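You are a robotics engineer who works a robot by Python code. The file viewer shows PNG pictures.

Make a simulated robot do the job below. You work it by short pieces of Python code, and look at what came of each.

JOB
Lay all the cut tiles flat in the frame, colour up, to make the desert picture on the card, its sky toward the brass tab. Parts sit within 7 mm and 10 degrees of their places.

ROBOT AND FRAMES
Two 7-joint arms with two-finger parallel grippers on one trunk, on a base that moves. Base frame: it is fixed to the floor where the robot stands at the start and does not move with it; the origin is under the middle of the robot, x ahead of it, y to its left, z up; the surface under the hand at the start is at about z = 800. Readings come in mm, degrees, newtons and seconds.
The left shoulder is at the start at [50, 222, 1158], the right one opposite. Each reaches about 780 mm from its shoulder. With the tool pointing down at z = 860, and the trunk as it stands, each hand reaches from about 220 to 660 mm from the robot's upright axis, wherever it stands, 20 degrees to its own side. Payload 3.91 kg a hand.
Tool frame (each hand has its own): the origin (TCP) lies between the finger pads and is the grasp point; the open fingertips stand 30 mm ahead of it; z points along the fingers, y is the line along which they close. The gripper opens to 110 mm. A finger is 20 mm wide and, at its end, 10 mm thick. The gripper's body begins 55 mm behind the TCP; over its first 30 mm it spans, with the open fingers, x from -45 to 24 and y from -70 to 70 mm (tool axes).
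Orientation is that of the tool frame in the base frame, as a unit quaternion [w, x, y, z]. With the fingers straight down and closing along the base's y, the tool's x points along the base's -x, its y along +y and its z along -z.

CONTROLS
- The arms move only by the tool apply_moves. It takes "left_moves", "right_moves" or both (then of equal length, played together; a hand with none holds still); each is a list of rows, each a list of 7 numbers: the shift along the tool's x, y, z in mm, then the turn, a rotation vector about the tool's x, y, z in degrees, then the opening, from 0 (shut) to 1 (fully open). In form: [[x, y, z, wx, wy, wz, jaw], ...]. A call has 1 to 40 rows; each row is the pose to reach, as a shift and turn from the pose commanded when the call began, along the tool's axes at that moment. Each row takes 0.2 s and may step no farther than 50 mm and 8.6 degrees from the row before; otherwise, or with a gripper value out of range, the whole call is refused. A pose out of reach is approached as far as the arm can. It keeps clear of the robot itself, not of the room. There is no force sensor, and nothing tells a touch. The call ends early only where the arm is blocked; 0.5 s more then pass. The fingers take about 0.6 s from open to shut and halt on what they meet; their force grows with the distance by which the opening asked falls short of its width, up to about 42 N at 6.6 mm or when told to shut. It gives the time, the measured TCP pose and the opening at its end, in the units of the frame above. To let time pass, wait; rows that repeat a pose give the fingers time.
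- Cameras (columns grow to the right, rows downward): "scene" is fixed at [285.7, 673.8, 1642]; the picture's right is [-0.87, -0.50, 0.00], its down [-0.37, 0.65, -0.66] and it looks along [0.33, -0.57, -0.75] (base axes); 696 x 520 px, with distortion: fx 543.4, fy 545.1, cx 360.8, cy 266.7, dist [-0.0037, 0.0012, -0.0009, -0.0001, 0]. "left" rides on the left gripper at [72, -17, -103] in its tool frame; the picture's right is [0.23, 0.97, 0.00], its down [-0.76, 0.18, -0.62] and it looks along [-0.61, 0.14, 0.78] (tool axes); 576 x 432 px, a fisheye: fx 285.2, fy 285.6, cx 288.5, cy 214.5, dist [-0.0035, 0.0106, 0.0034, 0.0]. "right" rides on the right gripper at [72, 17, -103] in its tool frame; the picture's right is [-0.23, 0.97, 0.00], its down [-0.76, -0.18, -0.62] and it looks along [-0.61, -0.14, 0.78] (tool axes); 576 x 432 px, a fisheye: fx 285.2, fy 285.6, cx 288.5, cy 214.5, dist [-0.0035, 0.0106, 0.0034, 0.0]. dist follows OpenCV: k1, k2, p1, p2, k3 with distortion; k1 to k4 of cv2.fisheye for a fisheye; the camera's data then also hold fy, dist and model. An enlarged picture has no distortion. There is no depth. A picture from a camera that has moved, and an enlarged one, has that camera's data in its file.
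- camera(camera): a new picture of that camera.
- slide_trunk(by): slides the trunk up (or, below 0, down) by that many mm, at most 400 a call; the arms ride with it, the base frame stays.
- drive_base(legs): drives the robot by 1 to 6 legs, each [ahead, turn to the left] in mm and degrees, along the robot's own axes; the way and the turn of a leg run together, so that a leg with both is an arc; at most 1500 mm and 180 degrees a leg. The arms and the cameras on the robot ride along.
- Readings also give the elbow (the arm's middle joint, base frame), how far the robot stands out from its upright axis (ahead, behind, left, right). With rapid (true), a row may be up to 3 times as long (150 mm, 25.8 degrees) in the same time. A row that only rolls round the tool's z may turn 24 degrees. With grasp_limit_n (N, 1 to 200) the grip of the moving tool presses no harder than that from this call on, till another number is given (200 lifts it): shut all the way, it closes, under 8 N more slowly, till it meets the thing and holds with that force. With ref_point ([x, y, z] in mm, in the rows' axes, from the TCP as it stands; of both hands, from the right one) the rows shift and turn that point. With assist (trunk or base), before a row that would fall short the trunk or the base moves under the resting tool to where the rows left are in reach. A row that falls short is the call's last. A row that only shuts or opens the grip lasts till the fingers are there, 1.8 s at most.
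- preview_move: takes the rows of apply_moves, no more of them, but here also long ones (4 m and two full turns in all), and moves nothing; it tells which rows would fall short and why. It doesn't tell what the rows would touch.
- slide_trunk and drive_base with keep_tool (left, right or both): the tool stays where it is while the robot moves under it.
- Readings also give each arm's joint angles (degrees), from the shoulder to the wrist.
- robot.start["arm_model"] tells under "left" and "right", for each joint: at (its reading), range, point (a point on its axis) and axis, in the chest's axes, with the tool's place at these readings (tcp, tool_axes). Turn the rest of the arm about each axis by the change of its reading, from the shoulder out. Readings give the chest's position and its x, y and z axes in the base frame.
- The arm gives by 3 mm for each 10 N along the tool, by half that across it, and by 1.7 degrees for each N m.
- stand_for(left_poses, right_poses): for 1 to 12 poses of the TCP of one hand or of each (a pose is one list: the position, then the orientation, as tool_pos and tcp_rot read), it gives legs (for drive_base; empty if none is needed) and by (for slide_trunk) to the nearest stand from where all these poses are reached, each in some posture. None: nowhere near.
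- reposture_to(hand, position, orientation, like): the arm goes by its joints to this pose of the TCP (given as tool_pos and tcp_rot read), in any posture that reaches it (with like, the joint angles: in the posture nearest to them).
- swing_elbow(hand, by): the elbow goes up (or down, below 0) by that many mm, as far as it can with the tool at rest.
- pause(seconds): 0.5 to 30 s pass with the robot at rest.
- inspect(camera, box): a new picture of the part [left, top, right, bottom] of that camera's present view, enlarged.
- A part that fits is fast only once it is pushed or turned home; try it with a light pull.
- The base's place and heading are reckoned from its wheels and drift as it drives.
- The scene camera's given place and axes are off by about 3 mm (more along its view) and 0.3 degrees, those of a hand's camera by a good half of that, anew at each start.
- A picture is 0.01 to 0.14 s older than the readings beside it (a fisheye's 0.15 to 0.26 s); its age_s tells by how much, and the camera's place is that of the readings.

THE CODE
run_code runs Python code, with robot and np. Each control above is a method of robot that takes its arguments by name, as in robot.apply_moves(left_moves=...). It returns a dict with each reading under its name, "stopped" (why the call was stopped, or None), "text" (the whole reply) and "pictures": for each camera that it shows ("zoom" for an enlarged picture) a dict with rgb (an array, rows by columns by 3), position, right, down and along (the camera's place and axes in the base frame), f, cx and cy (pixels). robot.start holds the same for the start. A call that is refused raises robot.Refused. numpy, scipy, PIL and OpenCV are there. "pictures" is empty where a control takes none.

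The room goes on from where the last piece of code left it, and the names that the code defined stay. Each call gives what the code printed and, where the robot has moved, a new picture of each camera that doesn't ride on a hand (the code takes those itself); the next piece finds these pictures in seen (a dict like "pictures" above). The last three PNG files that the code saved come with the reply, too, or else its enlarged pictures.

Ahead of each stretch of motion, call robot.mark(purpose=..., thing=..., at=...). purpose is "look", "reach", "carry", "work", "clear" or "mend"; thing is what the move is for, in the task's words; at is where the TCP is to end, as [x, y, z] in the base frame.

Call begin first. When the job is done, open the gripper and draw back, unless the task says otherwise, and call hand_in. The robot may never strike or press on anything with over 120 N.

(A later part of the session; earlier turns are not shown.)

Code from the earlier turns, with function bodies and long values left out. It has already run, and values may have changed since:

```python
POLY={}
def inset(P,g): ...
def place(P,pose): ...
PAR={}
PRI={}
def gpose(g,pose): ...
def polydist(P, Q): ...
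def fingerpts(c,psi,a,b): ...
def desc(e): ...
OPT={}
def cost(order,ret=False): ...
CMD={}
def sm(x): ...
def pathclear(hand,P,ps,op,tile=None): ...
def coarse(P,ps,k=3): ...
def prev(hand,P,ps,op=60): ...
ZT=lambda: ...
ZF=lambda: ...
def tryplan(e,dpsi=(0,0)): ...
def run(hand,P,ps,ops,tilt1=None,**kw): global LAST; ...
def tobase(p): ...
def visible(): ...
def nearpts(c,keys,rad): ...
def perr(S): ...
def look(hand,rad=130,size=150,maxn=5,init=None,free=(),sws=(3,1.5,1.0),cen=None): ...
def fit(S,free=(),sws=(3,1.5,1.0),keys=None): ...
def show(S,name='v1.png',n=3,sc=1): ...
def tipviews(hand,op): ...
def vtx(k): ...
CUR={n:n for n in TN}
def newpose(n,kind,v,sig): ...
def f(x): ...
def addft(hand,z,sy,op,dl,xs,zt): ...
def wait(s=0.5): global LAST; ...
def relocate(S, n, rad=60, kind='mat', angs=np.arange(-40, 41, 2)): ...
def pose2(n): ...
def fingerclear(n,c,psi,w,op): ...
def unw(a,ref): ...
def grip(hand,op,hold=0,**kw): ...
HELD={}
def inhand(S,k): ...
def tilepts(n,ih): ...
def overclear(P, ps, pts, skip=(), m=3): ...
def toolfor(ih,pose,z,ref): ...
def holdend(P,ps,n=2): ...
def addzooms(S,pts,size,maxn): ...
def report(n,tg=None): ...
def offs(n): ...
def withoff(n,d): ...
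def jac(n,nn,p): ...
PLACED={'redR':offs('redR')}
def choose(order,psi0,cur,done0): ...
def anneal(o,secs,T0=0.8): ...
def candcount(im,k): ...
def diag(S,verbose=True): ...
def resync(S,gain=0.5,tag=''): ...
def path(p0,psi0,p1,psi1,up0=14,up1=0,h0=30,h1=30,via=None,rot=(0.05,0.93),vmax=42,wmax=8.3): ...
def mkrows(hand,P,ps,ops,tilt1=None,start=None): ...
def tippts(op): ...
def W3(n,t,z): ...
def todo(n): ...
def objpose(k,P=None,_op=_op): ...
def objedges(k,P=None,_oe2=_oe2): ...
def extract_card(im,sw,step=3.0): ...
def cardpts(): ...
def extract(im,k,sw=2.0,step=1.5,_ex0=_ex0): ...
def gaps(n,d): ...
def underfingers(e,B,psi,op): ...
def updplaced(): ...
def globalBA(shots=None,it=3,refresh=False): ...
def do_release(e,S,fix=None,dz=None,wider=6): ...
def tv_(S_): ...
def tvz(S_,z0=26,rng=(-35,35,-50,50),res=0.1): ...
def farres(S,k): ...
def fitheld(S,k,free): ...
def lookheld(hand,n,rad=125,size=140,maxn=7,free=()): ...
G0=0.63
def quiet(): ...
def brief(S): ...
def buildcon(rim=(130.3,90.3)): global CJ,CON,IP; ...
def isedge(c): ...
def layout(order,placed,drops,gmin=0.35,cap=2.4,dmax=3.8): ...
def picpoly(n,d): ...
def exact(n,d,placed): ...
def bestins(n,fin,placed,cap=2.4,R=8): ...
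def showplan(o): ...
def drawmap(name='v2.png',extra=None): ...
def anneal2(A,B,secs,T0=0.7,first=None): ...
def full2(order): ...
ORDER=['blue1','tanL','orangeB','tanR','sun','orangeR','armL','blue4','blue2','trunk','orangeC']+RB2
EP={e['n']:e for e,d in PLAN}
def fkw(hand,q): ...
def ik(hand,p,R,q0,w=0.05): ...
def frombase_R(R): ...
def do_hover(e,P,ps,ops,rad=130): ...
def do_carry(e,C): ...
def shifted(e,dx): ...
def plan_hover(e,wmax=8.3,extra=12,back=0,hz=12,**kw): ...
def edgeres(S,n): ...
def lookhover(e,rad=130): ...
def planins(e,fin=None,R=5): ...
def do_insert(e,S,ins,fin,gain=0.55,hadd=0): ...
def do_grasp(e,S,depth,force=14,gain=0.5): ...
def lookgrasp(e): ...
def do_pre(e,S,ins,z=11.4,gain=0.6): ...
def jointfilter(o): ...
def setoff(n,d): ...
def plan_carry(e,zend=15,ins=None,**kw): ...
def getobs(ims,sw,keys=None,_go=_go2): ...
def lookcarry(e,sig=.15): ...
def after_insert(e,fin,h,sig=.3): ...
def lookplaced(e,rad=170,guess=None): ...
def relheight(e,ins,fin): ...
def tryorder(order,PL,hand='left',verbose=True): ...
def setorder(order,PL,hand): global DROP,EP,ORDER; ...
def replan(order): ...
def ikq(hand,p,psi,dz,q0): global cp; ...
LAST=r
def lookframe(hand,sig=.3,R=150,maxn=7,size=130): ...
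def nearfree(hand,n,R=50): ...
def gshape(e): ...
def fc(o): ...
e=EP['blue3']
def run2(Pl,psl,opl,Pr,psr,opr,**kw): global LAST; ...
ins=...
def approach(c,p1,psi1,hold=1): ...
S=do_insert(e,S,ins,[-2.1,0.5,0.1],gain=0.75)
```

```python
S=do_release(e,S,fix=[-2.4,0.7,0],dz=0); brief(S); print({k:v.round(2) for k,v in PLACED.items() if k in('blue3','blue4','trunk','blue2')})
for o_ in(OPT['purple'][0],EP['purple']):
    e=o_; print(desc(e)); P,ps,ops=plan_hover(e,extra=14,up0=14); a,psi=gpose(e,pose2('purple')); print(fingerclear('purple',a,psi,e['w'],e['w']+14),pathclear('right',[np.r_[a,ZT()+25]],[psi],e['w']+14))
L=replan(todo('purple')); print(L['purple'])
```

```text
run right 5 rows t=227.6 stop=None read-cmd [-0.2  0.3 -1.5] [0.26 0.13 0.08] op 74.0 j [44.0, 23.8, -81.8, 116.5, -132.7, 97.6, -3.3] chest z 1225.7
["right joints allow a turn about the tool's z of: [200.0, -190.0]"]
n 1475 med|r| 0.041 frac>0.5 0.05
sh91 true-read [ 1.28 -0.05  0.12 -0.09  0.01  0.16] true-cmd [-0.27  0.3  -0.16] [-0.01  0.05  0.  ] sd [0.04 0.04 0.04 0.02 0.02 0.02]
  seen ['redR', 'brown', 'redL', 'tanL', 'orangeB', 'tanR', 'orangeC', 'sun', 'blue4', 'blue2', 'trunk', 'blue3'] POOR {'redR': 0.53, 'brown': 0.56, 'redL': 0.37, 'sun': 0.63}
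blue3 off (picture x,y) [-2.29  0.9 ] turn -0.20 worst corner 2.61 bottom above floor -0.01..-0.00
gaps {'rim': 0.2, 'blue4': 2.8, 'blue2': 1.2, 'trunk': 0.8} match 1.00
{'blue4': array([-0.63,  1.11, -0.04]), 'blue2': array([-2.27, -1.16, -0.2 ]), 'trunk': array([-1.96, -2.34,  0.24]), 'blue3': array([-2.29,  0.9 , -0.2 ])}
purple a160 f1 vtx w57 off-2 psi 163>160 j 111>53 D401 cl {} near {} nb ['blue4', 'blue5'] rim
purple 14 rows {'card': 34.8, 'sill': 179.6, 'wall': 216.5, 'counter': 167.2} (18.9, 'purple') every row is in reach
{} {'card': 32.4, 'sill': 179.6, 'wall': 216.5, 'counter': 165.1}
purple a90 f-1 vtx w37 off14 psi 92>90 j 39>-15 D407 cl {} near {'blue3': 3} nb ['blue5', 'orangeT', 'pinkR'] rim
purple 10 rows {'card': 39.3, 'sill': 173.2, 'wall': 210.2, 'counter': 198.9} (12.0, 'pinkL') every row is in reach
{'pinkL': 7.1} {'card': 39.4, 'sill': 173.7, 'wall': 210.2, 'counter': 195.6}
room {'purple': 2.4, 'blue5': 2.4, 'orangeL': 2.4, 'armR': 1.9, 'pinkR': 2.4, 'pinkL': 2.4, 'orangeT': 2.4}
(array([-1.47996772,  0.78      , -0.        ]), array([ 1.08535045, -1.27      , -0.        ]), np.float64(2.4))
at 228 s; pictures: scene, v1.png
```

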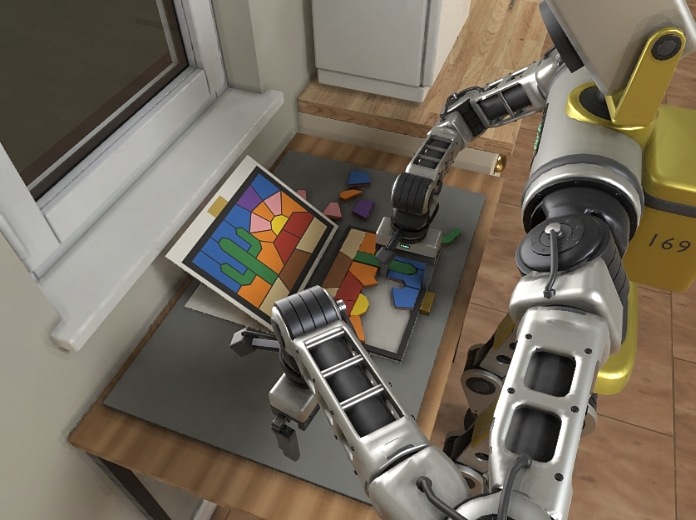

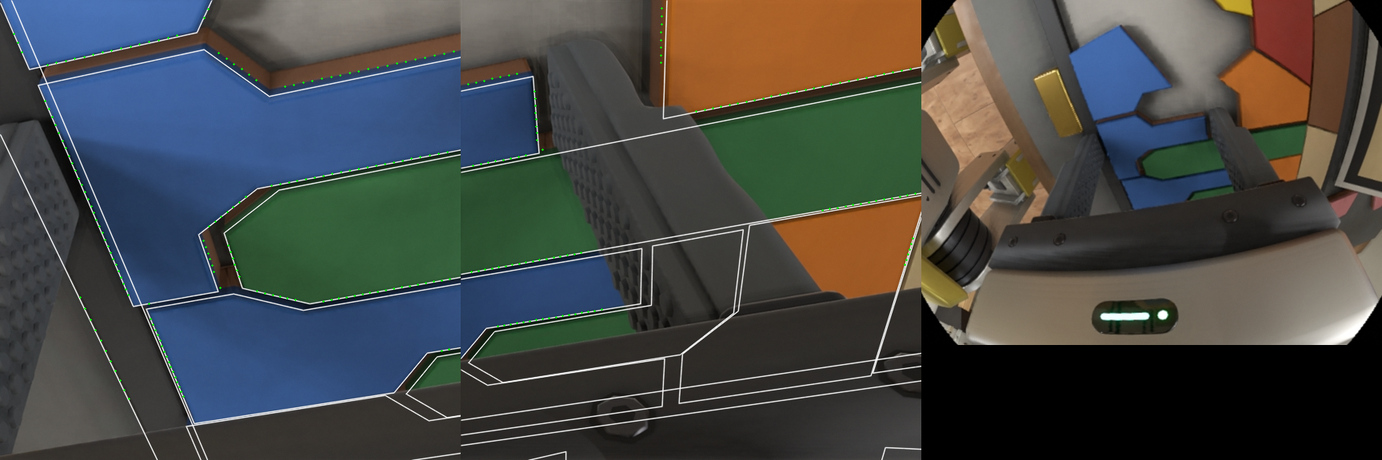

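```python
e=EP['purple']; P,ps,ops=plan_hover(e,extra=13,up0=18,h0=20); print((P[:3]-CMD['right']['p']).round(1))
assert e['hok']; S=do_hover(e,P,ps,ops); print(S['ok'],LAST['right_opening'])
if S['diag'].get('purple',0)>0.85 and np.abs(PAR[CUR['purple']]-PRI[CUR['purple']][0]).max()<1 and abs(LAST['right_opening']-CMD['right']['op'])<2:
    S=do_grasp(e,S,4.0,force=16); ins=np.array([2.0,-2.2,0]); print(exact('purple',ins,PLACED)); C=plan_carry(e,ins=ins,via=[W3(600,-120,895)])
brief(S)
```

```text
purple 10 rows {'card': 39.4, 'sill': 173.2, 'wall': 210.2, 'counter': 198.9} (12.0, 'pinkL') every row is in reach
[[  0.    0.   12.3]
 [ 16.5 -12.4  26.9]
 [ 46.5 -35.   30.2]]
run right 10 rows t=229.8 stop=None read-cmd [ 0.9 -0.5 -0. ] [0.14 0.18 0.27] op 53.1 j [51.9, 43.1, -71.4, 98.0, -117.6, 85.2, -40.8] chest z 1225.7
["right joints allow a turn about the tool's z of: [240.0, -130.0]"]
n 515 med|r| 0.044 frac>0.5 0.00
sh92 true-read [-0.26 -0.08 -0.52  0.16 -0.07 -0.07] true-cmd [ 0.98 -0.05  0.2 ] [0.2  0.13 0.04] sd [0.05 0.03 0.04 0.04 0.03 0.01]
  seen ['pinkL', 'purple', 'blue1', 'tanL', 'orangeB', 'armL']  
tile change [0.12 0.09 0.06] match 1.00
True 56.2
at 230 s; pictures: scene, v1.png
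```

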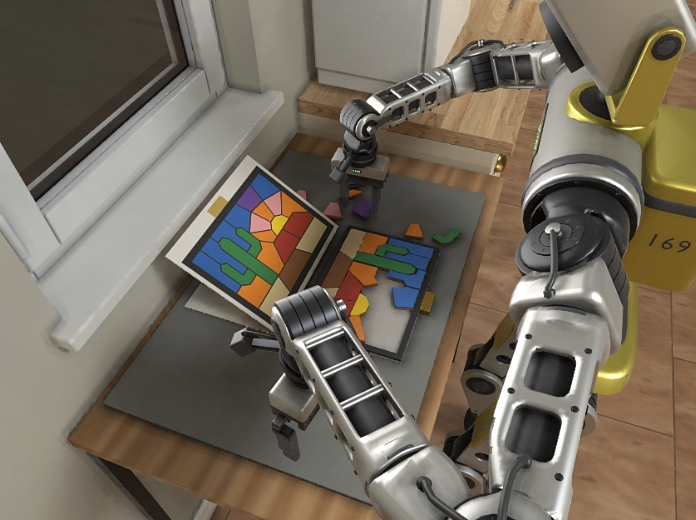

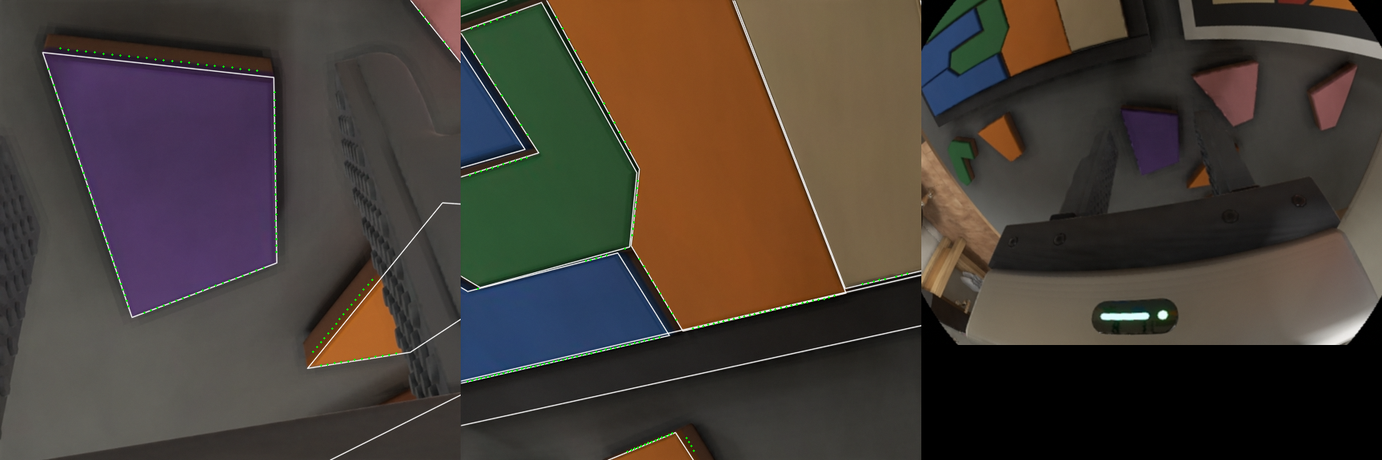

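```python
r=robot.camera(camera='right'); print({k:v for k,v in r.items() if 'opening' in k}); a,psi=gpose(e,pose2('purple')); print(fingerclear('purple',a,psi,e['w'],57))
S=do_grasp(e,S,4.0,force=16); ins=np.array([2.0,-2.2,0]); print(exact('purple',ins,PLACED)); C=plan_carry(e,ins=ins,via=[W3(600,-120,895)])
if C['ok'] and S['diag'].get('purple',1)>0.8 and abs(LAST['right_opening']-e['w'])<2 and 2.9<40-HELD['right'][0][2]<5.5:
    S=do_carry(e,C); _,fin=planins(e); print(exact('purple',ins,PLACED))
brief(S)
```

```text
{}
{'pinkL': 4.6}
finger room {'pinkL': 7.4} move [ -0.4   0.1 -16.1] 0.0
run right 7 rows t=232.7 stop=None read-cmd [ 0.1  1.1 -1. ] [0.14 0.18 0.04] op 36.8 j [50.7, 42.3, -72.2, 96.2, -118.9, 83.2, -41.2] chest z 1225.7
["right joints allow a turn about the tool's z of: [240.0, -130.0]"]
n 388 med|r| 0.033 frac>0.5 0.01
sh93 true-read [-0.34 -0.32  0.22  0.04  0.03  0.02] true-cmd [0.59 0.81 0.08] [ 0.13  0.22 -0.02] sd [0.05 0.03 0.05 0.05 0.05 0.01]
  seen ['pinkL', 'blue1', 'tanL', 'orangeB', 'purple']  
depth 4.0 opening 36.8 width 37.5 tile moved [ 0.79  0.12 -0.39] match 1.00
{'rim': 3.3799999999999955, 'blue4': 3.0905702949998424}
purple 12 rows {'card': 42.4, 'sill': 172.8, 'wall': 209.8, 'counter': 195.9} (7.6, 'blue4') every row is in reach tilt [0.14 0.22 0.  ] ins [ 2.  -2.2  0. ]
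run right 12 rows t=235.3 stop=None read-cmd [-1.5 -1.   0.9] [ 0.1  -0.11  0.41] op 36.6 j [48.0, 2.6, -86.1, 102.4, -131.1, 99.2, 4.2] chest z 1225.8
["right joints allow a turn about the tool's z of: [190.0, -190.0]"]
n 1581 med|r| 0.073 frac>0.5 0.01
sh94 true-read [ 0.21 -0.11 -1.48  0.07 -0.06  0.02] true-cmd [-1.49 -1.37 -0.17] [ 0.06 -0.16  0.2 ] sd [0.05 0.05 0.08 0.04 0.04 0.02]
  no slip (0.11)
  seen ['redR', 'brown', 'redL', 'tanR', 'sun', 'orangeR', 'purple'] POOR {'redR': 0.49, 'redL': 0.62}
purple off (picture x,y) [ 0.92 -0.65] turn 0.20 worst corner 1.22 bottom above floor 14.75..14.89
  moved? sun [ 0.39 -2.91 -0.47] [ 0.91 -2.93 -0.45]
room {'purple': 2.4, 'blue5': 2.4, 'orangeL': 2.4, 'armR': 2.0, 'pinkR': 2.4, 'pinkL': 2.4, 'orangeT': 2.4}
final [-1.2  0.8 -0. ] {'rim': 0.4, 'blue4': 0.4} LP ins [ 1.3 -1.3 -0. ] best ins [ 1.4 -1.4 -0. ] {'rim': 2.5, 'blue4': 2.4} path 0.4
{'rim': 3.3799999999999955, 'blue4': 2.844341367832261}
at 236 s; pictures: scene, v1.png
```

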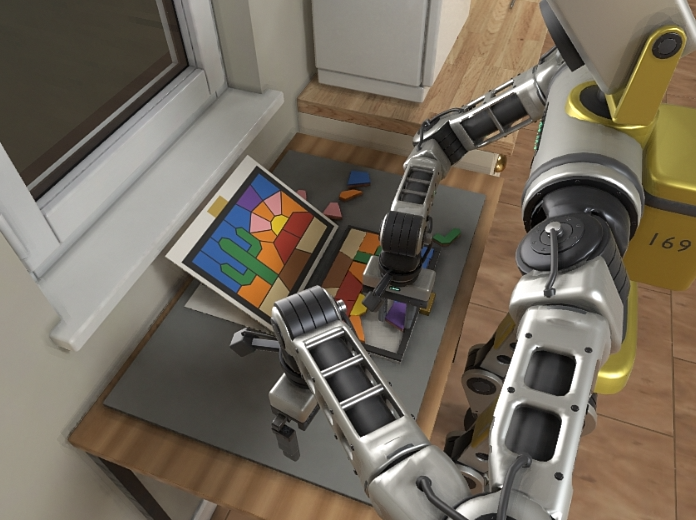

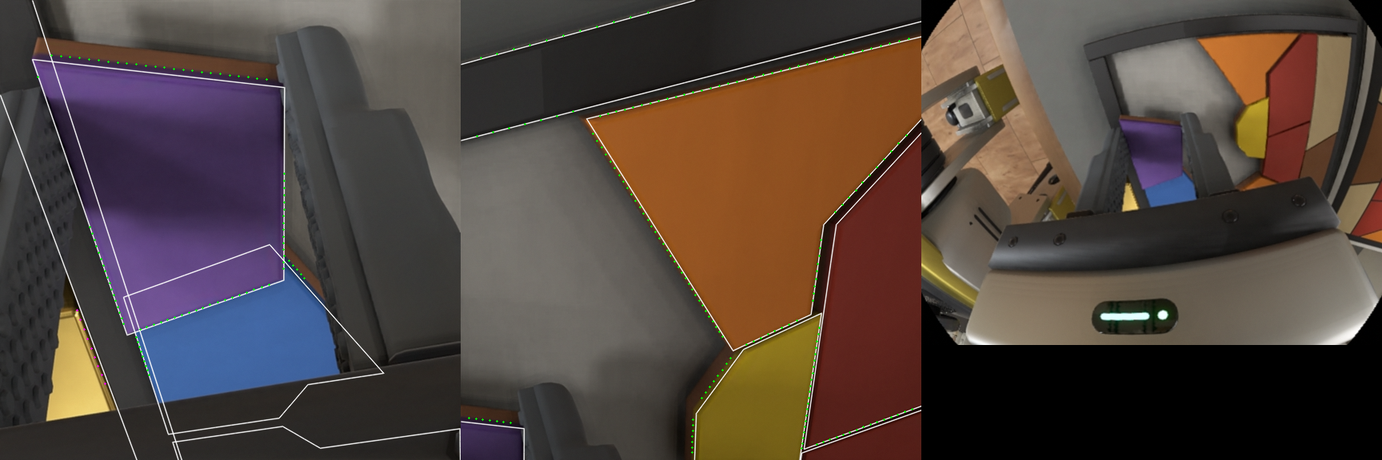

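```python
ins=np.array([2.2,-2.0,0]); S=do_insert(e,S,ins,[-0.9,1.0,0],gain=0.55); brief(S); print(PLACED['blue4'].round(2))
```

```text
insert [ 2.2 -2.   0. ] {'rim': 3.2, 'blue4': 3.1} final [-0.9  1.   0. ] height 0.5 ['rim']
run right 9 rows t=237.6 stop=None read-cmd [-0.3  1.3 -1.6] [ 0.1  -0.11  0.41] op 36.6 j [47.1, 3.0, -87.5, 101.2, -132.3, 97.2, 3.8] chest z 1225.8
["right joints allow a turn about the tool's z of: [190.0, -190.0]"]
n 974 med|r| 0.063 frac>0.5 0.01
sh95 true-read [-0.27 -0.37 -0.19  0.13  0.02  0.01] true-cmd [-0.28  0.75 -0.32] [ 0.11 -0.23  0.17] sd [0.05 0.04 0.1  0.05 0.04 0.02]
  no slip (0.09)
  seen ['redR', 'brown', 'redL', 'tanR', 'sun', 'orangeR', 'purple'] POOR {'redR': 0.36, 'redL': 0.64}
purple off (picture x,y) [-0.08  0.96] turn 0.17 worst corner 1.06 bottom above floor 0.00..0.22
  moved? blue4 [-0.42  1.2  -0.11] [-0.05  1.18 -0.13]
error to aim [ 0.82 -0.04  0.17] gaps {'rim': 0.1, 'blue4': 1.1}
[-0.05  1.18 -0.13]
at 238 s; pictures: scene, v1.png
```

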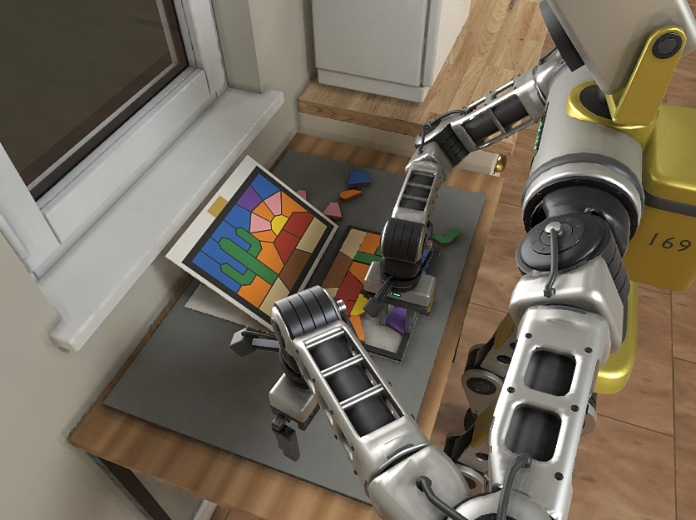

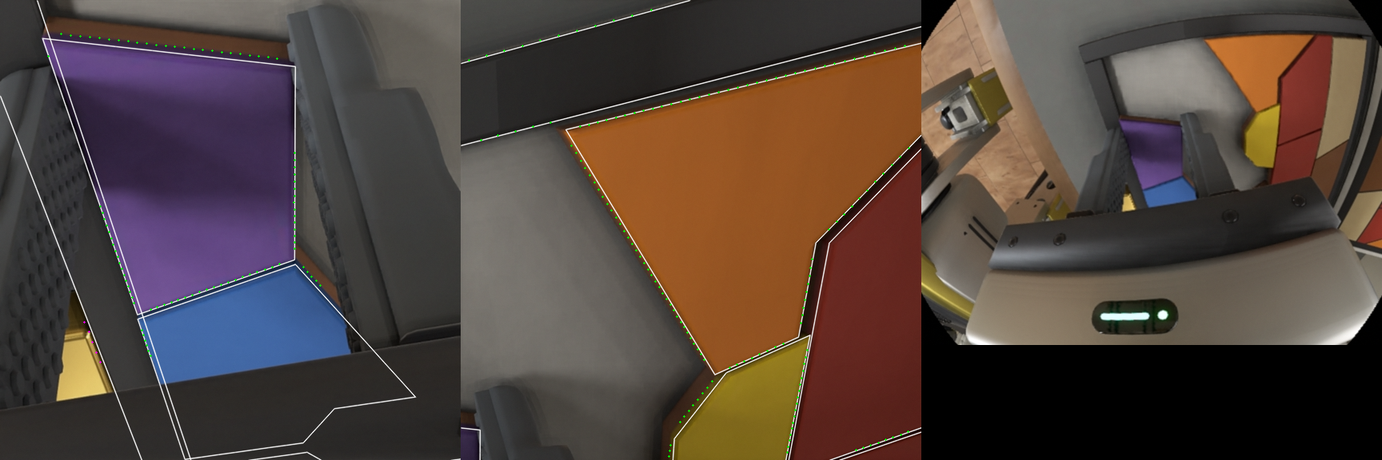

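```python
S=do_release(e,S,fix=[-0.75,0.95,0],dz=0.1); brief(S); setoff('blue4',[-0.55,1.12,-0.04]); print({k:v.round(2) for k,v in PLACED.items() if k in('purple','blue4','sun','orangeR')})
e=EP['blue5']; print(desc(e),gshape(e)); P,ps,ops=plan_hover(e,extra=14,up0=16,via=[W3(600,-170,915)]); a,psi=gpose(e,pose2('blue5')); print(fingerclear('blue5',a,psi,e['w'],e['w']+14),pathclear('right',[np.r_[a,ZT()+25]],[psi],e['w']+14))
L=replan(todo('blue5')); print(L['blue5'],bestins('blue5',L['blue5'][0],PLACED,R=5))
```

```text
run right 5 rows t=239.0 stop=None read-cmd [-1.7  0.  -1.5] [-0.06 -0.03  0.28] op 42.9 j [47.0, 3.0, -87.7, 101.3, -132.5, 97.2, 4.0] chest z 1225.8
["right joints allow a turn about the tool's z of: [190.0, -190.0]"]
n 1487 med|r| 0.063 frac>0.5 0.01
sh96 true-read [ 0.41 -1.59  0.28  0.01  0.01  0.06] true-cmd [-1.28  0.08 -0.88] [-0.12 -0.07  0.05] sd [0.04 0.04 0.07 0.04 0.03 0.02]
  seen ['redR', 'brown', 'redL', 'tanR', 'sun', 'orangeR', 'purple'] POOR {'redR': 0.42}
purple off (picture x,y) [-0.05  1.02] turn 0.30 worst corner 1.19 bottom above floor -0.01..-0.00
gaps {'rim': -0.0, 'blue4': 1.0} match 1.00
{'sun': array([ 1.07, -2.87, -0.56]), 'orangeR': array([-0.16, -1.23, -0.66]), 'blue4': array([-0.55,  1.12, -0.04]), 'purple': array([-0.05,  1.02,  0.3 ])}
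blue5 a72 f1 vtx w52 off-8 psi 100>72 j 68>-30 D450 cl {} near {} nb ['pinkR'] rim [[-31.9, -25.9], [21.2, -25.9], [4.2, 25.9], [-30.9, 14.4]]
blue5 15 rows {'card': 63.8, 'sill': 132.5, 'wall': 169.5, 'counter': 99.9} (12.0, 'blue5') every row is in reach
{} {'card': 96.8, 'sill': 133.1, 'wall': 169.5, 'counter': 93.2}
room {'blue5': 1.9, 'orangeL': 2.4, 'armR': 1.9, 'pinkR': 2.4, 'pinkL': 2.4, 'orangeT': 2.4}
(array([ 0.24856818,  0.78      , -0.        ]), array([-0.7631863 , -3.10927451, -0.        ]), np.float64(1.8931862967136805)) (array([-0.52485172, -1.85366702,  0.01158835]), 1.6988281164284444, 0.4000000000000057)
at 239 s; pictures: scene, v1.png
```

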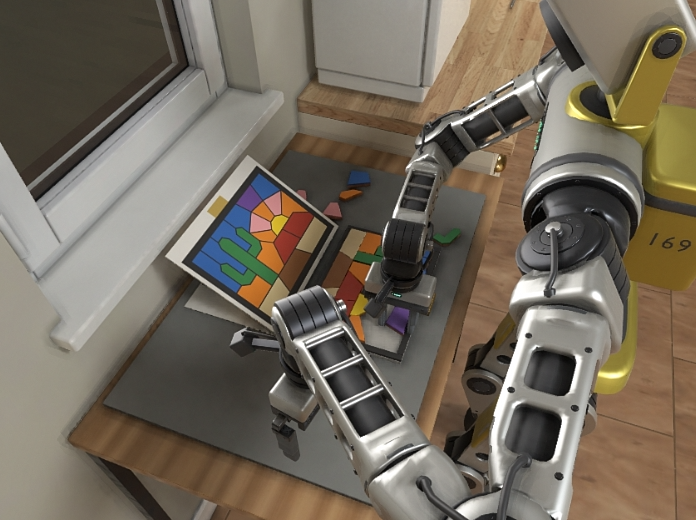

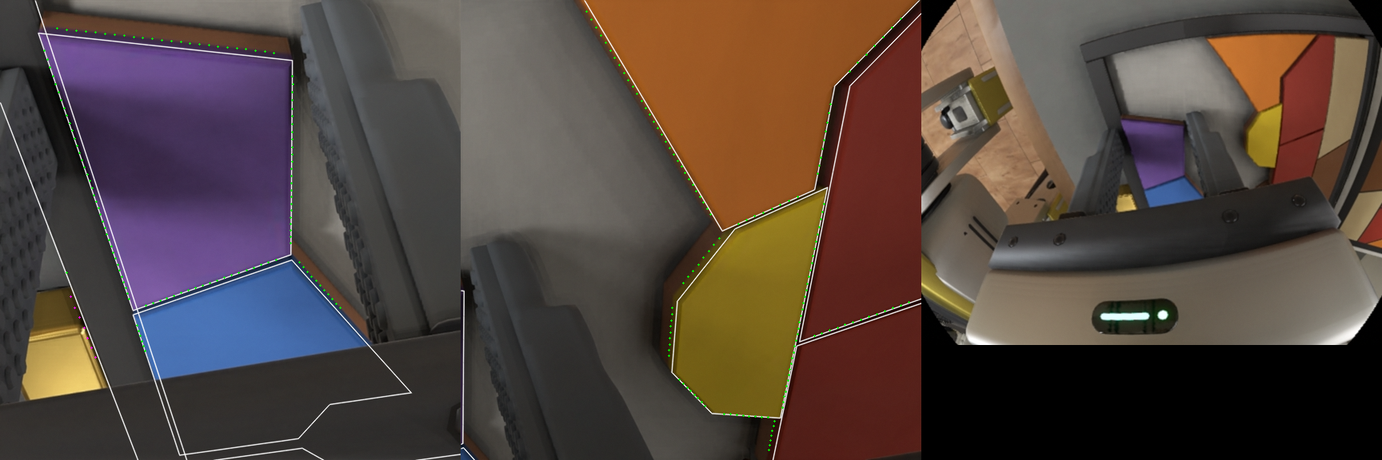

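```python
def hoverok(e,S):
    n=e['n']; h=e['hand']; a,psi=gpose(e,pose2(n)); op=max(LAST[h+'_opening'],CMD[h]['op']); fc=fingerclear(n,a,psi,e['w'],op)
    ok=S['diag'].get(n,0)>0.85 and np.abs(PAR[CUR[n]]-PRI[CUR[n]][0]).max()<1 and LAST[h+'_opening']>e['w']+8 and min(list(fc.values())+[9])>2.5
    print('hover ok',ok,'opening',LAST[h+'_opening'],fc); return ok
def graspok(e,S):
    h=e['hand']; return S['diag'].get(e['n'],1)>0.8 and abs(LAST[h+'_opening']-e['w'])<2 and 2.9<40-HELD[h][0][2]<5.6 and np.abs(PAR[CUR[e['n']]]-PRI[CUR[e['n']]][0]).max()<2.5
assert e['hok']; S=do_hover(e,P,ps,ops)
if hoverok(e,S):
    S=do_grasp(e,S,4.0,force=16); C=plan_carry(e,via=[W3(600,-170,900)])
    if C['ok'] and graspok(e,S): S=do_carry(e,C); ins,fin=planins(e)
show(S,sc=0.6); print({k:v.round(2) for k,v in PLACED.items() if k in('purple','blue4','sun','orangeR')})
```

```text
run right 15 rows t=242.3 stop=None read-cmd [-1.9  0.1 -2.6] [-0.29  0.2  -0.23] op 65.0 j [56.2, 51.0, -73.9, 86.2, -110.2, 78.5, -65.4] chest z 1225.8
["right joints allow a turn about the tool's z of: [270.0, -110.0]"]
n 236 med|r| 0.021 frac>0.5 0.00
sh97 true-read [ 1.07 -0.02 -0.98 -0.03  0.02  0.06] true-cmd [-0.79 -0.41 -1.67] [-0.46  0.25 -0.41] sd [0.16 0.09 0.14 0.12 0.13 0.11]
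  seen ['blue5', 'orangeL']  
tile change [0.12 0.09 0.04] match 1.00
hover ok True opening 65.0 {}
finger room {} move [  0.5   0.3 -15.2] 0.2
run right 7 rows t=245.0 stop=None read-cmd [-1.1 -0.5 -0.4] [0.32 0.06 0.21] op 51.1 j [55.0, 50.3, -74.2, 84.5, -110.5, 76.2, -66.8] chest z 1225.8
["right joints allow a turn about the tool's z of: [270.0, -100.0]"]
n 185 med|r| 0.028 frac>0.5 0.00
sh98 true-read [ 1.31 -1.06  0.7  -0.07 -0.01  0.07] true-cmd [-0.34 -0.44  0.08] [0.23 0.05 0.04] sd [0.15 0.06 0.14 0.12 0.13 0.11]
  seen ['orangeL', 'blue5']  
depth 3.9 opening 51.1 width 51.6 tile moved [-0.48 -0.22 -0.04] match 1.00
room {'blue5': 1.9, 'orangeL': 2.4, 'armR': 1.9, 'pinkR': 2.4, 'pinkL': 2.4, 'orangeT': 2.4}
blue5 15 rows {'card': 60.8, 'sill': 132.6, 'wall': 169.6, 'counter': 98.9} (5.1, 'purple') every row is in reach tilt [ 0.23 -0.06  0.  ] ins [-0.5 -1.9  0. ]
run right 15 rows t=248.2 stop=None read-cmd [-1.5  1.   1.7] [ 0.08 -0.12  0.09] op 50.7 j [49.9, -5.0, -87.3, 93.6, -130.2, 97.3, 22.9] chest z 1226.3
["right joints allow a turn about the tool's z of: [120.0, -210.0]"]
n 1370 med|r| 0.056 frac>0.5 0.01
sh99 true-read [-0.82 -0.01 -0.54  0.13 -0.05  0.07] true-cmd [-1.61 -0.04  1.41] [ 0.24 -0.25  0.05] sd [0.06 0.06 0.08 0.04 0.03 0.02]
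  no slip (0.09)
  seen ['redR', 'brown', 'redL', 'tanR', 'sun', 'orangeR', 'purple', 'blue5'] POOR {'redR': 0.34, 'redL': 0.46}
blue5 off (picture x,y) [-0.16 -0.45] turn 0.06 worst corner 0.50 bottom above floor 16.21..16.60
room {'blue5': 1.9, 'orangeL': 2.4, 'armR': 1.9, 'pinkR': 2.4, 'pinkL': 2.4, 'orangeT': 2.4}
final [ 0.1  0.8 -0. ] {'rim': 0.4, 'orangeR': 4.0, 'purple': 1.4} LP ins [-0.7 -2.9 -0. ] best ins [-0.5 -1.6  0. ] {'rim': 1.7, 'orangeR': 1.7, 'purple': 1.7} path 0.4
{'sun': array([ 1.04, -2.92, -0.63]), 'orangeR': array([-0.29, -1.14, -0.39]), 'blue4': array([-0.55,  1.12, -0.04]), 'purple': array([-0.03,  1.12,  0.29])}
at 249 s; pictures: scene, v1.png
```

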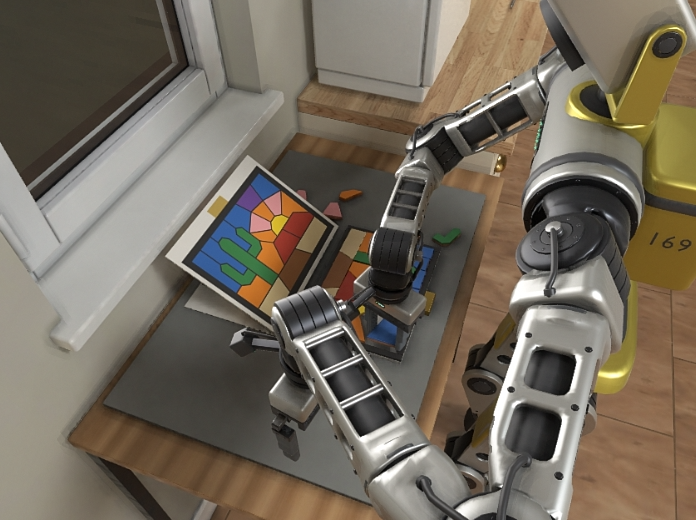

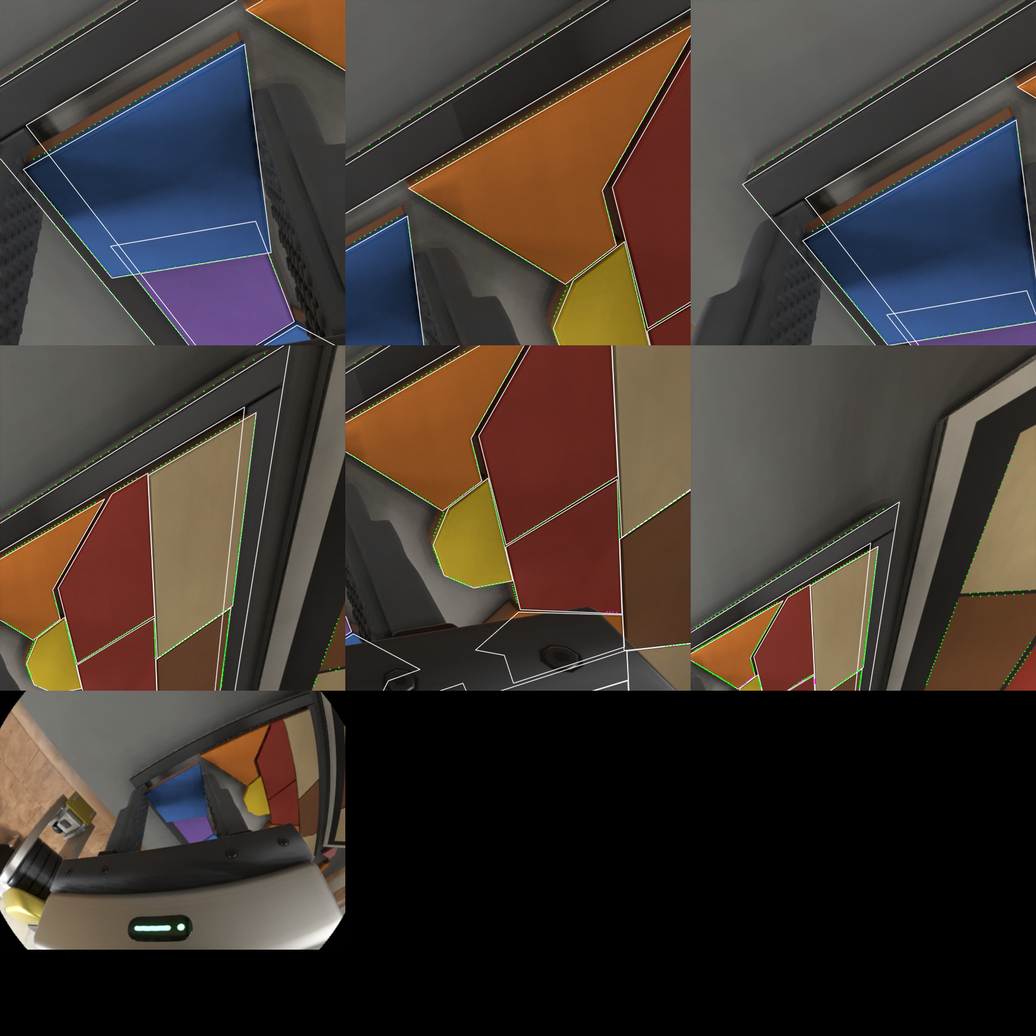

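```python
def fingergap(e,d,wider=0):
    hand=e['hand']; B,psi,tl=toolfor(HELD[hand],withoff(e['n'],np.array(d,float)),ZF(),CMD[hand]['psi']); F=fingerpts(B[:2],psi,e['w']/2-0.5,(e['w']+wider)/2+10)
    return {q:round(float(g),1) for q in PLACED for g in [polydist(F,place(inset(POLY[q],G0),pose2(q))).min()] if g<8}
for d in([0.6,0,0],[-0.5,-1.4,0],[-1.1,-0.9,0],[0.5,0.7,0]): print(d,{k:round(v,1) for k,v in exact('blue5',np.array(d),PLACED).items()},fingergap(e,d),fingergap(e,d,6))
```

```text
[0.6, 0, 0] {'rim': 0.6, 'orangeR': 3.3, 'purple': 2.2} {'orangeR': 4.2} {'orangeR': 2.2}
[-0.5, -1.4, 0] {'rim': 1.7, 'orangeR': 1.9, 'purple': 1.6} {'orangeR': 3.5} {'orangeR': 1.5}
[-1.1, -0.9, 0] {'rim': 2.1, 'orangeR': 2.5, 'purple': 0.9} {'orangeR': 4.3} {'orangeR': 2.2}
[0.5, 0.7, 0] {'rim': 0.5, 'orangeR': 4.0, 'purple': 1.8} {'orangeR': 4.9} {'orangeR': 2.8}
at 249 s; pictures: none, as the robot has not moved
```

```python
S=do_pre(e,S,np.array([0.6,-0.2,0]),z=7.0,gain=0.55); brief(S); print(PLACED['purple'].round(2))
```

```text
run right 5 rows t=249.8 stop=None read-cmd [-0.7 -1.2 -1.3] [-0.06  0.21  0.1 ] op 50.7 j [49.3, -5.0, -87.9, 92.2, -130.4, 96.1, 22.3] chest z 1226.3
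["right joints allow a turn about the tool's z of: [120.0, -210.0]"]
n 1231 med|r| 0.048 frac>0.5 0.01
sh100 true-read [-0.55 -0.61 -0.12  0.01 -0.14  0.01] true-cmd [-0.41 -0.81  0.29] [-0.06  0.17  0.04] sd [0.09 0.06 0.12 0.05 0.04 0.03]
  no slip (0.06)
  seen ['redR', 'brown', 'redL', 'tanR', 'sun', 'orangeR', 'purple', 'blue5'] POOR {'redR': 0.31, 'redL': 0.36}
blue5 off (picture x,y) [-0.15  0.46] turn 0.04 worst corner 0.50 bottom above floor 7.18..7.38
error to ins [-0.75  0.66  0.04] {'rim': 0.7, 'orangeR': 3.6, 'purple': 1.4}
[-0.11  1.13  0.3 ]
at 250 s; pictures: scene, v1.png
```

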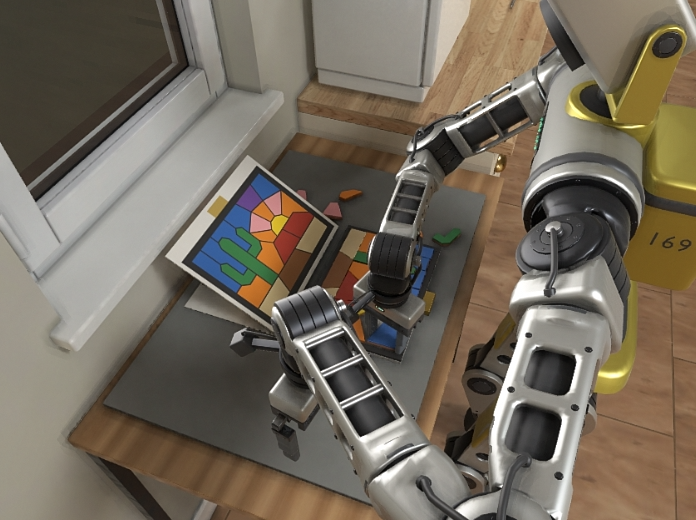

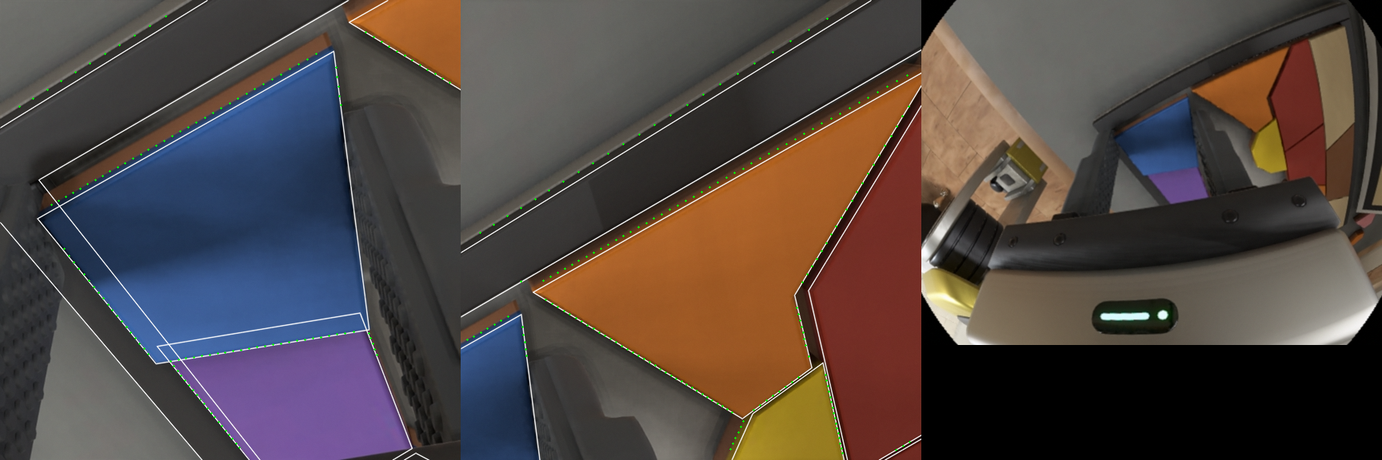

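```python
S=do_insert(e,S,[-0.9,-1.0,0],[0.3,0.6,0],gain=0.75,hadd=0.3); brief(S)
```

```text
insert [-0.9 -1.   0. ] {'rim': 2.1, 'orangeR': 2.3, 'purple': 1.2} final [0.3 0.6 0. ] height 0.7 ['rim']
run right 9 rows t=251.7 stop=None read-cmd [-0.6  0.1 -0.5] [-0.07  0.05  0.1 ] op 50.7 j [48.9, -5.0, -88.6, 91.7, -131.1, 95.2, 22.3] chest z 1226.3
["right joints allow a turn about the tool's z of: [110.0, -210.0]"]
n 1138 med|r| 0.041 frac>0.5 0.01
sh101 true-read [-0.15 -0.06 -0.32  0.05 -0.08 -0.01] true-cmd [-0.19 -0.38 -0.63] [-0.06 -0.02 -0.03] sd [0.12 0.06 0.14 0.06 0.05 0.03]
  no slip (0.06)
  seen ['redR', 'brown', 'redL', 'tanR', 'sun', 'orangeR', 'purple', 'blue5'] POOR {'redR': 0.26, 'brown': 0.64, 'redL': 0.4}
blue5 off (picture x,y) [-0.08  0.85] turn -0.03 worst corner 0.87 bottom above floor 0.10..0.16
error to aim [-0.38  0.25 -0.03] gaps {'rim': 0.3, 'orangeR': 3.9, 'purple': 1.5}
at 252 s; pictures: scene, v1.png
```

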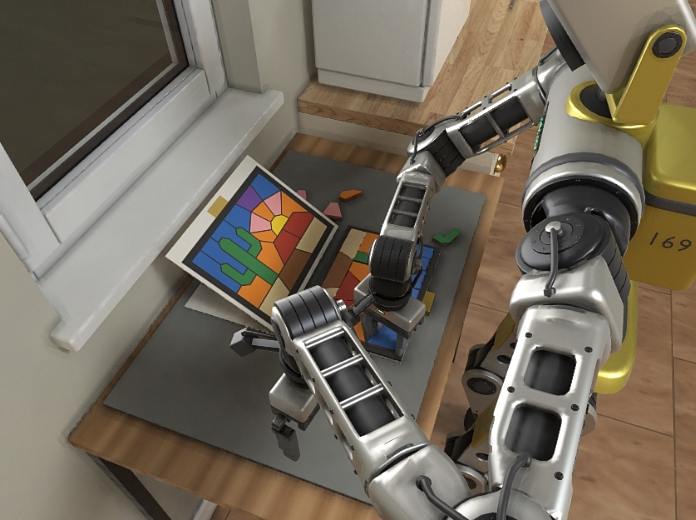

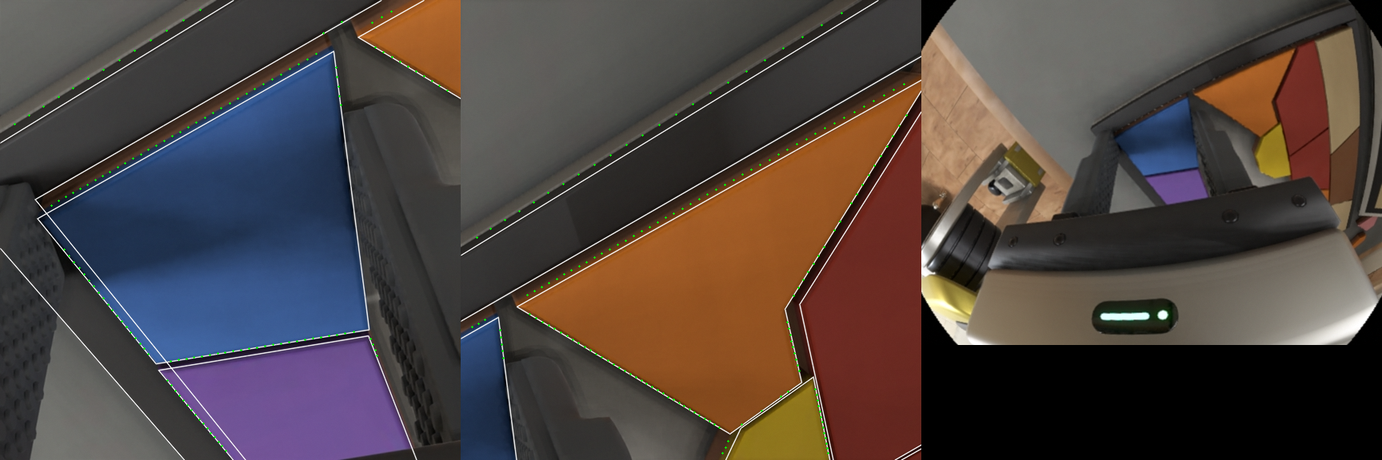

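```python
S=do_release(e,S,wider=5); brief(S)
setorder([q for q in ORDER if q not in PLACED],PLACED,'right')
e=EP['orangeL']; print(desc(e),gshape(e)); P,ps,ops=plan_hover(e,extra=14,up0=16,via=[W3(600,-170,915)]); a,psi=gpose(e,pose2('orangeL')); print(fingerclear('orangeL',a,psi,e['w'],e['w']+14),pathclear('right',[np.r_[a,ZT()+25]],[psi],e['w']+14))
L=replan(todo('orangeL')); print(L['orangeL'],bestins('orangeL',L['orangeL'][0],PLACED,R=5))
```

```text
run right 2 rows t=252.5 stop=None read-cmd [-0.8  0.3 -0.2] [-0.04  0.06  0.11] op 59.0 j [48.8, -5.0, -88.7, 91.7, -131.1, 95.2, 22.3] chest z 1226.3
["right joints allow a turn about the tool's z of: [110.0, -210.0]"]
n 1028 med|r| 0.047 frac>0.5 0.02
sh102 true-read [-0.33 -0.19 -0.3   0.1  -0.07  0.02] true-cmd [-0.43 -0.24 -0.36] [0.03 0.03 0.02] sd [0.08 0.05 0.07 0.05 0.03 0.03]
  seen ['redR', 'brown', 'redL', 'tanR', 'sun', 'orangeR', 'blue5'] POOR {'redR': 0.26, 'brown': 0.67, 'redL': 0.4}
blue5 off (picture x,y) [-0.04  1.01] turn -0.00 worst corner 1.01 bottom above floor -0.00..0.00
gaps {'rim': 0.2, 'orangeR': 4.2, 'purple': 1.5} match 1.00
10.0  orangeL*(53>51 2.4) armR*(69>-0 2.1) pinkR*(-104>-60 2.4) pinkL*(-96>12 2.4) orangeT*(9>82 2.4)
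orangeL a51 f-1 vtx w26 off8 psi 53>51 j 14>-39 D456 cl {} near {} nb ['orangeC', 'pinkL', 'redL'] [[-24.0, -4.5], [3.0, -13.0], [16.4, -2.2], [10.2, 13.0], [-38.1, 13.0]]
orangeL 14 rows {'card': 59.3, 'sill': 85.0, 'wall': 122.0, 'counter': 148.8} (19.9, 'orangeL') every row is in reach
{} {'card': 52.9, 'sill': 85.0, 'wall': 122.0, 'counter': 145.4}
room {'orangeL': 2.4, 'armR': 1.9, 'pinkR': 2.4, 'pinkL': 2.4, 'orangeT': 2.4}
(array([-0., -0., -0.]), array([ 0.63596813, -0.        , -0.        ]), np.float64(2.4)) (array([0.42678461, 0.30379708, 0.00124664]), 2.402768652039789, 1.878732240541646)
at 253 s; pictures: scene, v1.png
```

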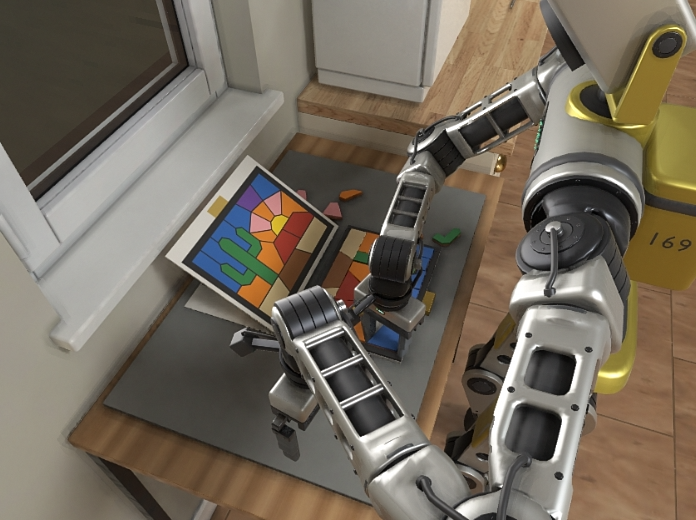

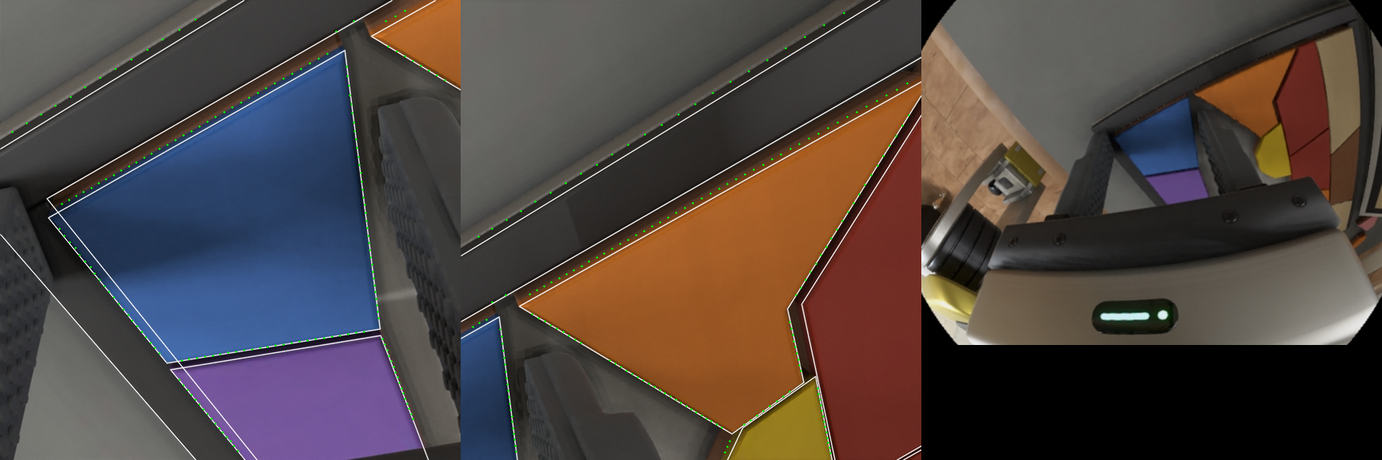

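```python
for d in([1.2,3.5,0],[1.5,5,0],[0.6,-1.5,0],[0.8,-2,0]): print(d,{k:round(v,1) for k,v in exact('orangeL',np.array(d),PLACED).items()})
assert e['hok']; S=do_hover(e,P,ps,ops)
if hoverok(e,S):
    S=do_grasp(e,S,3.9,force=16); ins=np.array([0.4,3.0,0]); C=plan_carry(e,ins=ins,via=[W3(630,-200,900)])
    if C['ok'] and graspok(e,S): S=do_carry(e,C); _,fin=planins(e)
show(S,sc=0.6); print({k:v.round(2) for k,v in PLACED.items() if k in('redL','blue4','sun','orangeC')})
```

```text
[1.2, 3.5, 0] {'rim': 52.4, 'orangeC': 4.8, 'sun': 3.0, 'blue4': 0.7}
[1.5, 5, 0] {'rim': 50.9, 'orangeC': 5.9, 'sun': 3.2, 'blue4': -0.5}
[0.6, -1.5, 0] {'rim': 57.4, 'redL': 1.2, 'orangeC': 1.5, 'sun': 2.1, 'blue4': 5.1}
[0.8, -2, 0] {'rim': 57.9, 'redL': 0.7, 'orangeC': 1.4, 'sun': 1.7, 'blue4': 5.6}
run right 14 rows t=256.2 stop=None read-cmd [ 0.5  0.7 -1.5] [-0.12  0.2   0.35] op 40.0 j [55.0, 41.7, -70.0, 83.9, -115.0, 83.1, -13.5] chest z 1226.1
["right joints allow a turn about the tool's z of: [210.0, -160.0]"]
n 621 med|r| 0.093 frac>0.5 0.00
sh103 true-read [ 0.04  0.12 -0.43 -0.16  0.12  0.02] true-cmd [ 0.84  1.02 -0.6 ] [-0.49  0.16  0.11] sd [0.04 0.05 0.09 0.05 0.03 0.02]
  seen ['orangeL', 'pinkL', 'tanL']  
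tile change [-0.3  -0.09 -0.23] match 1.00
hover ok True opening 40.0 {}
finger room {} move [ -0.7  -0.6 -15.6] -0.3
run right 7 rows t=259.1 stop=None read-cmd [-1.   0.3 -0.1] [ 0.43 -0.27  0.02] op 25.1 j [53.5, 41.3, -70.3, 82.5, -115.7, 80.6, -13.8] chest z 1226.1
["right joints allow a turn about the tool's z of: [210.0, -160.0]"]
n 572 med|r| 0.082 frac>0.5 0.02
sh104 true-read [-1.66  0.21 -1.54 -0.19  0.06 -0.04] true-cmd [ 0.27  0.55 -0.42] [ 0.13 -0.12 -0.17] sd [0.04 0.03 0.09 0.05 0.03 0.02]
  seen ['pinkL', 'tanL', 'orangeL']  
depth 4.3 opening 25.1 width 25.9 tile moved [ 0.14 -0.   -0.03] match 1.00
orangeL 12 rows {'card': 54.7, 'sill': 84.8, 'wall': 121.8, 'counter': 148.2} (5.1, 'blue4') every row is in reach tilt [ 0.13 -0.12  0.  ] ins [0.4 3.  0. ]
run right 12 rows t=261.7 stop=None read-cmd [-0.3  0.1  1.8] [-0.17 -0.04  0.38] op 25.2 j [50.4, 13.2, -80.3, 101.9, -128.0, 96.5, 31.8] chest z 1226.1
["right joints allow a turn about the tool's z of: [160.0, -220.0]"]
n 1501 med|r| 0.035 frac>0.5 0.03
sh105 true-read [-0.9  -0.19 -0.62 -0.01 -0.05 -0.05] true-cmd [-0.24 -0.08  1.1 ] [-0.11  0.02  0.23] sd [0.05 0.04 0.03 0.02 0.03 0.01]
  no slip (0.08)
  seen ['redR', 'brown', 'redL', 'tanL', 'orangeB', 'tanR', 'orangeC', 'sun', 'orangeR', 'trunk', 'purple', 'blue5', 'orangeL'] POOR {'orangeB': 0.29, 'tanR': 0.33, 'trunk': 0.62}
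orangeL off (picture x,y) [0.26 3.25] turn 0.23 worst corner 3.35 bottom above floor 16.07..16.16
  moved? brown [-0.51 -0.17 -0.45] [-0.36 -0.76  0.02]
  moved? redL [-0.22 -1.59 -0.67] [ 0.31 -1.72 -0.98]
  moved? sun [ 1.25 -2.92 -0.76] [ 0.82 -3.   -0.75]
room {'orangeL': 2.4, 'armR': 2.0, 'pinkR': 2.4, 'pinkL': 2.4, 'orangeT': 2.4}
final [-0. -0. -0.] {'rim': 55.9, 'redL': 2.7, 'orangeC': 1.7, 'sun': 2.7, 'blue4': 3.6} LP ins [ 0.4  0.6 -0. ] best ins [0.5 0.6 0. ] {'rim': 55.3, 'redL': 3.3, 'orangeC': 2.4, 'sun': 2.4, 'blue4': 3.1} path 1.7
{'redL': array([ 0.31, -1.72, -0.98]), 'orangeC': array([ 0.19, -1.17,  0.25]), 'sun': array([ 0.82, -3.  , -0.75]), 'blue4': array([-0.37,  1.21, -0.03])}
at 262 s; pictures: scene, v1.png
```

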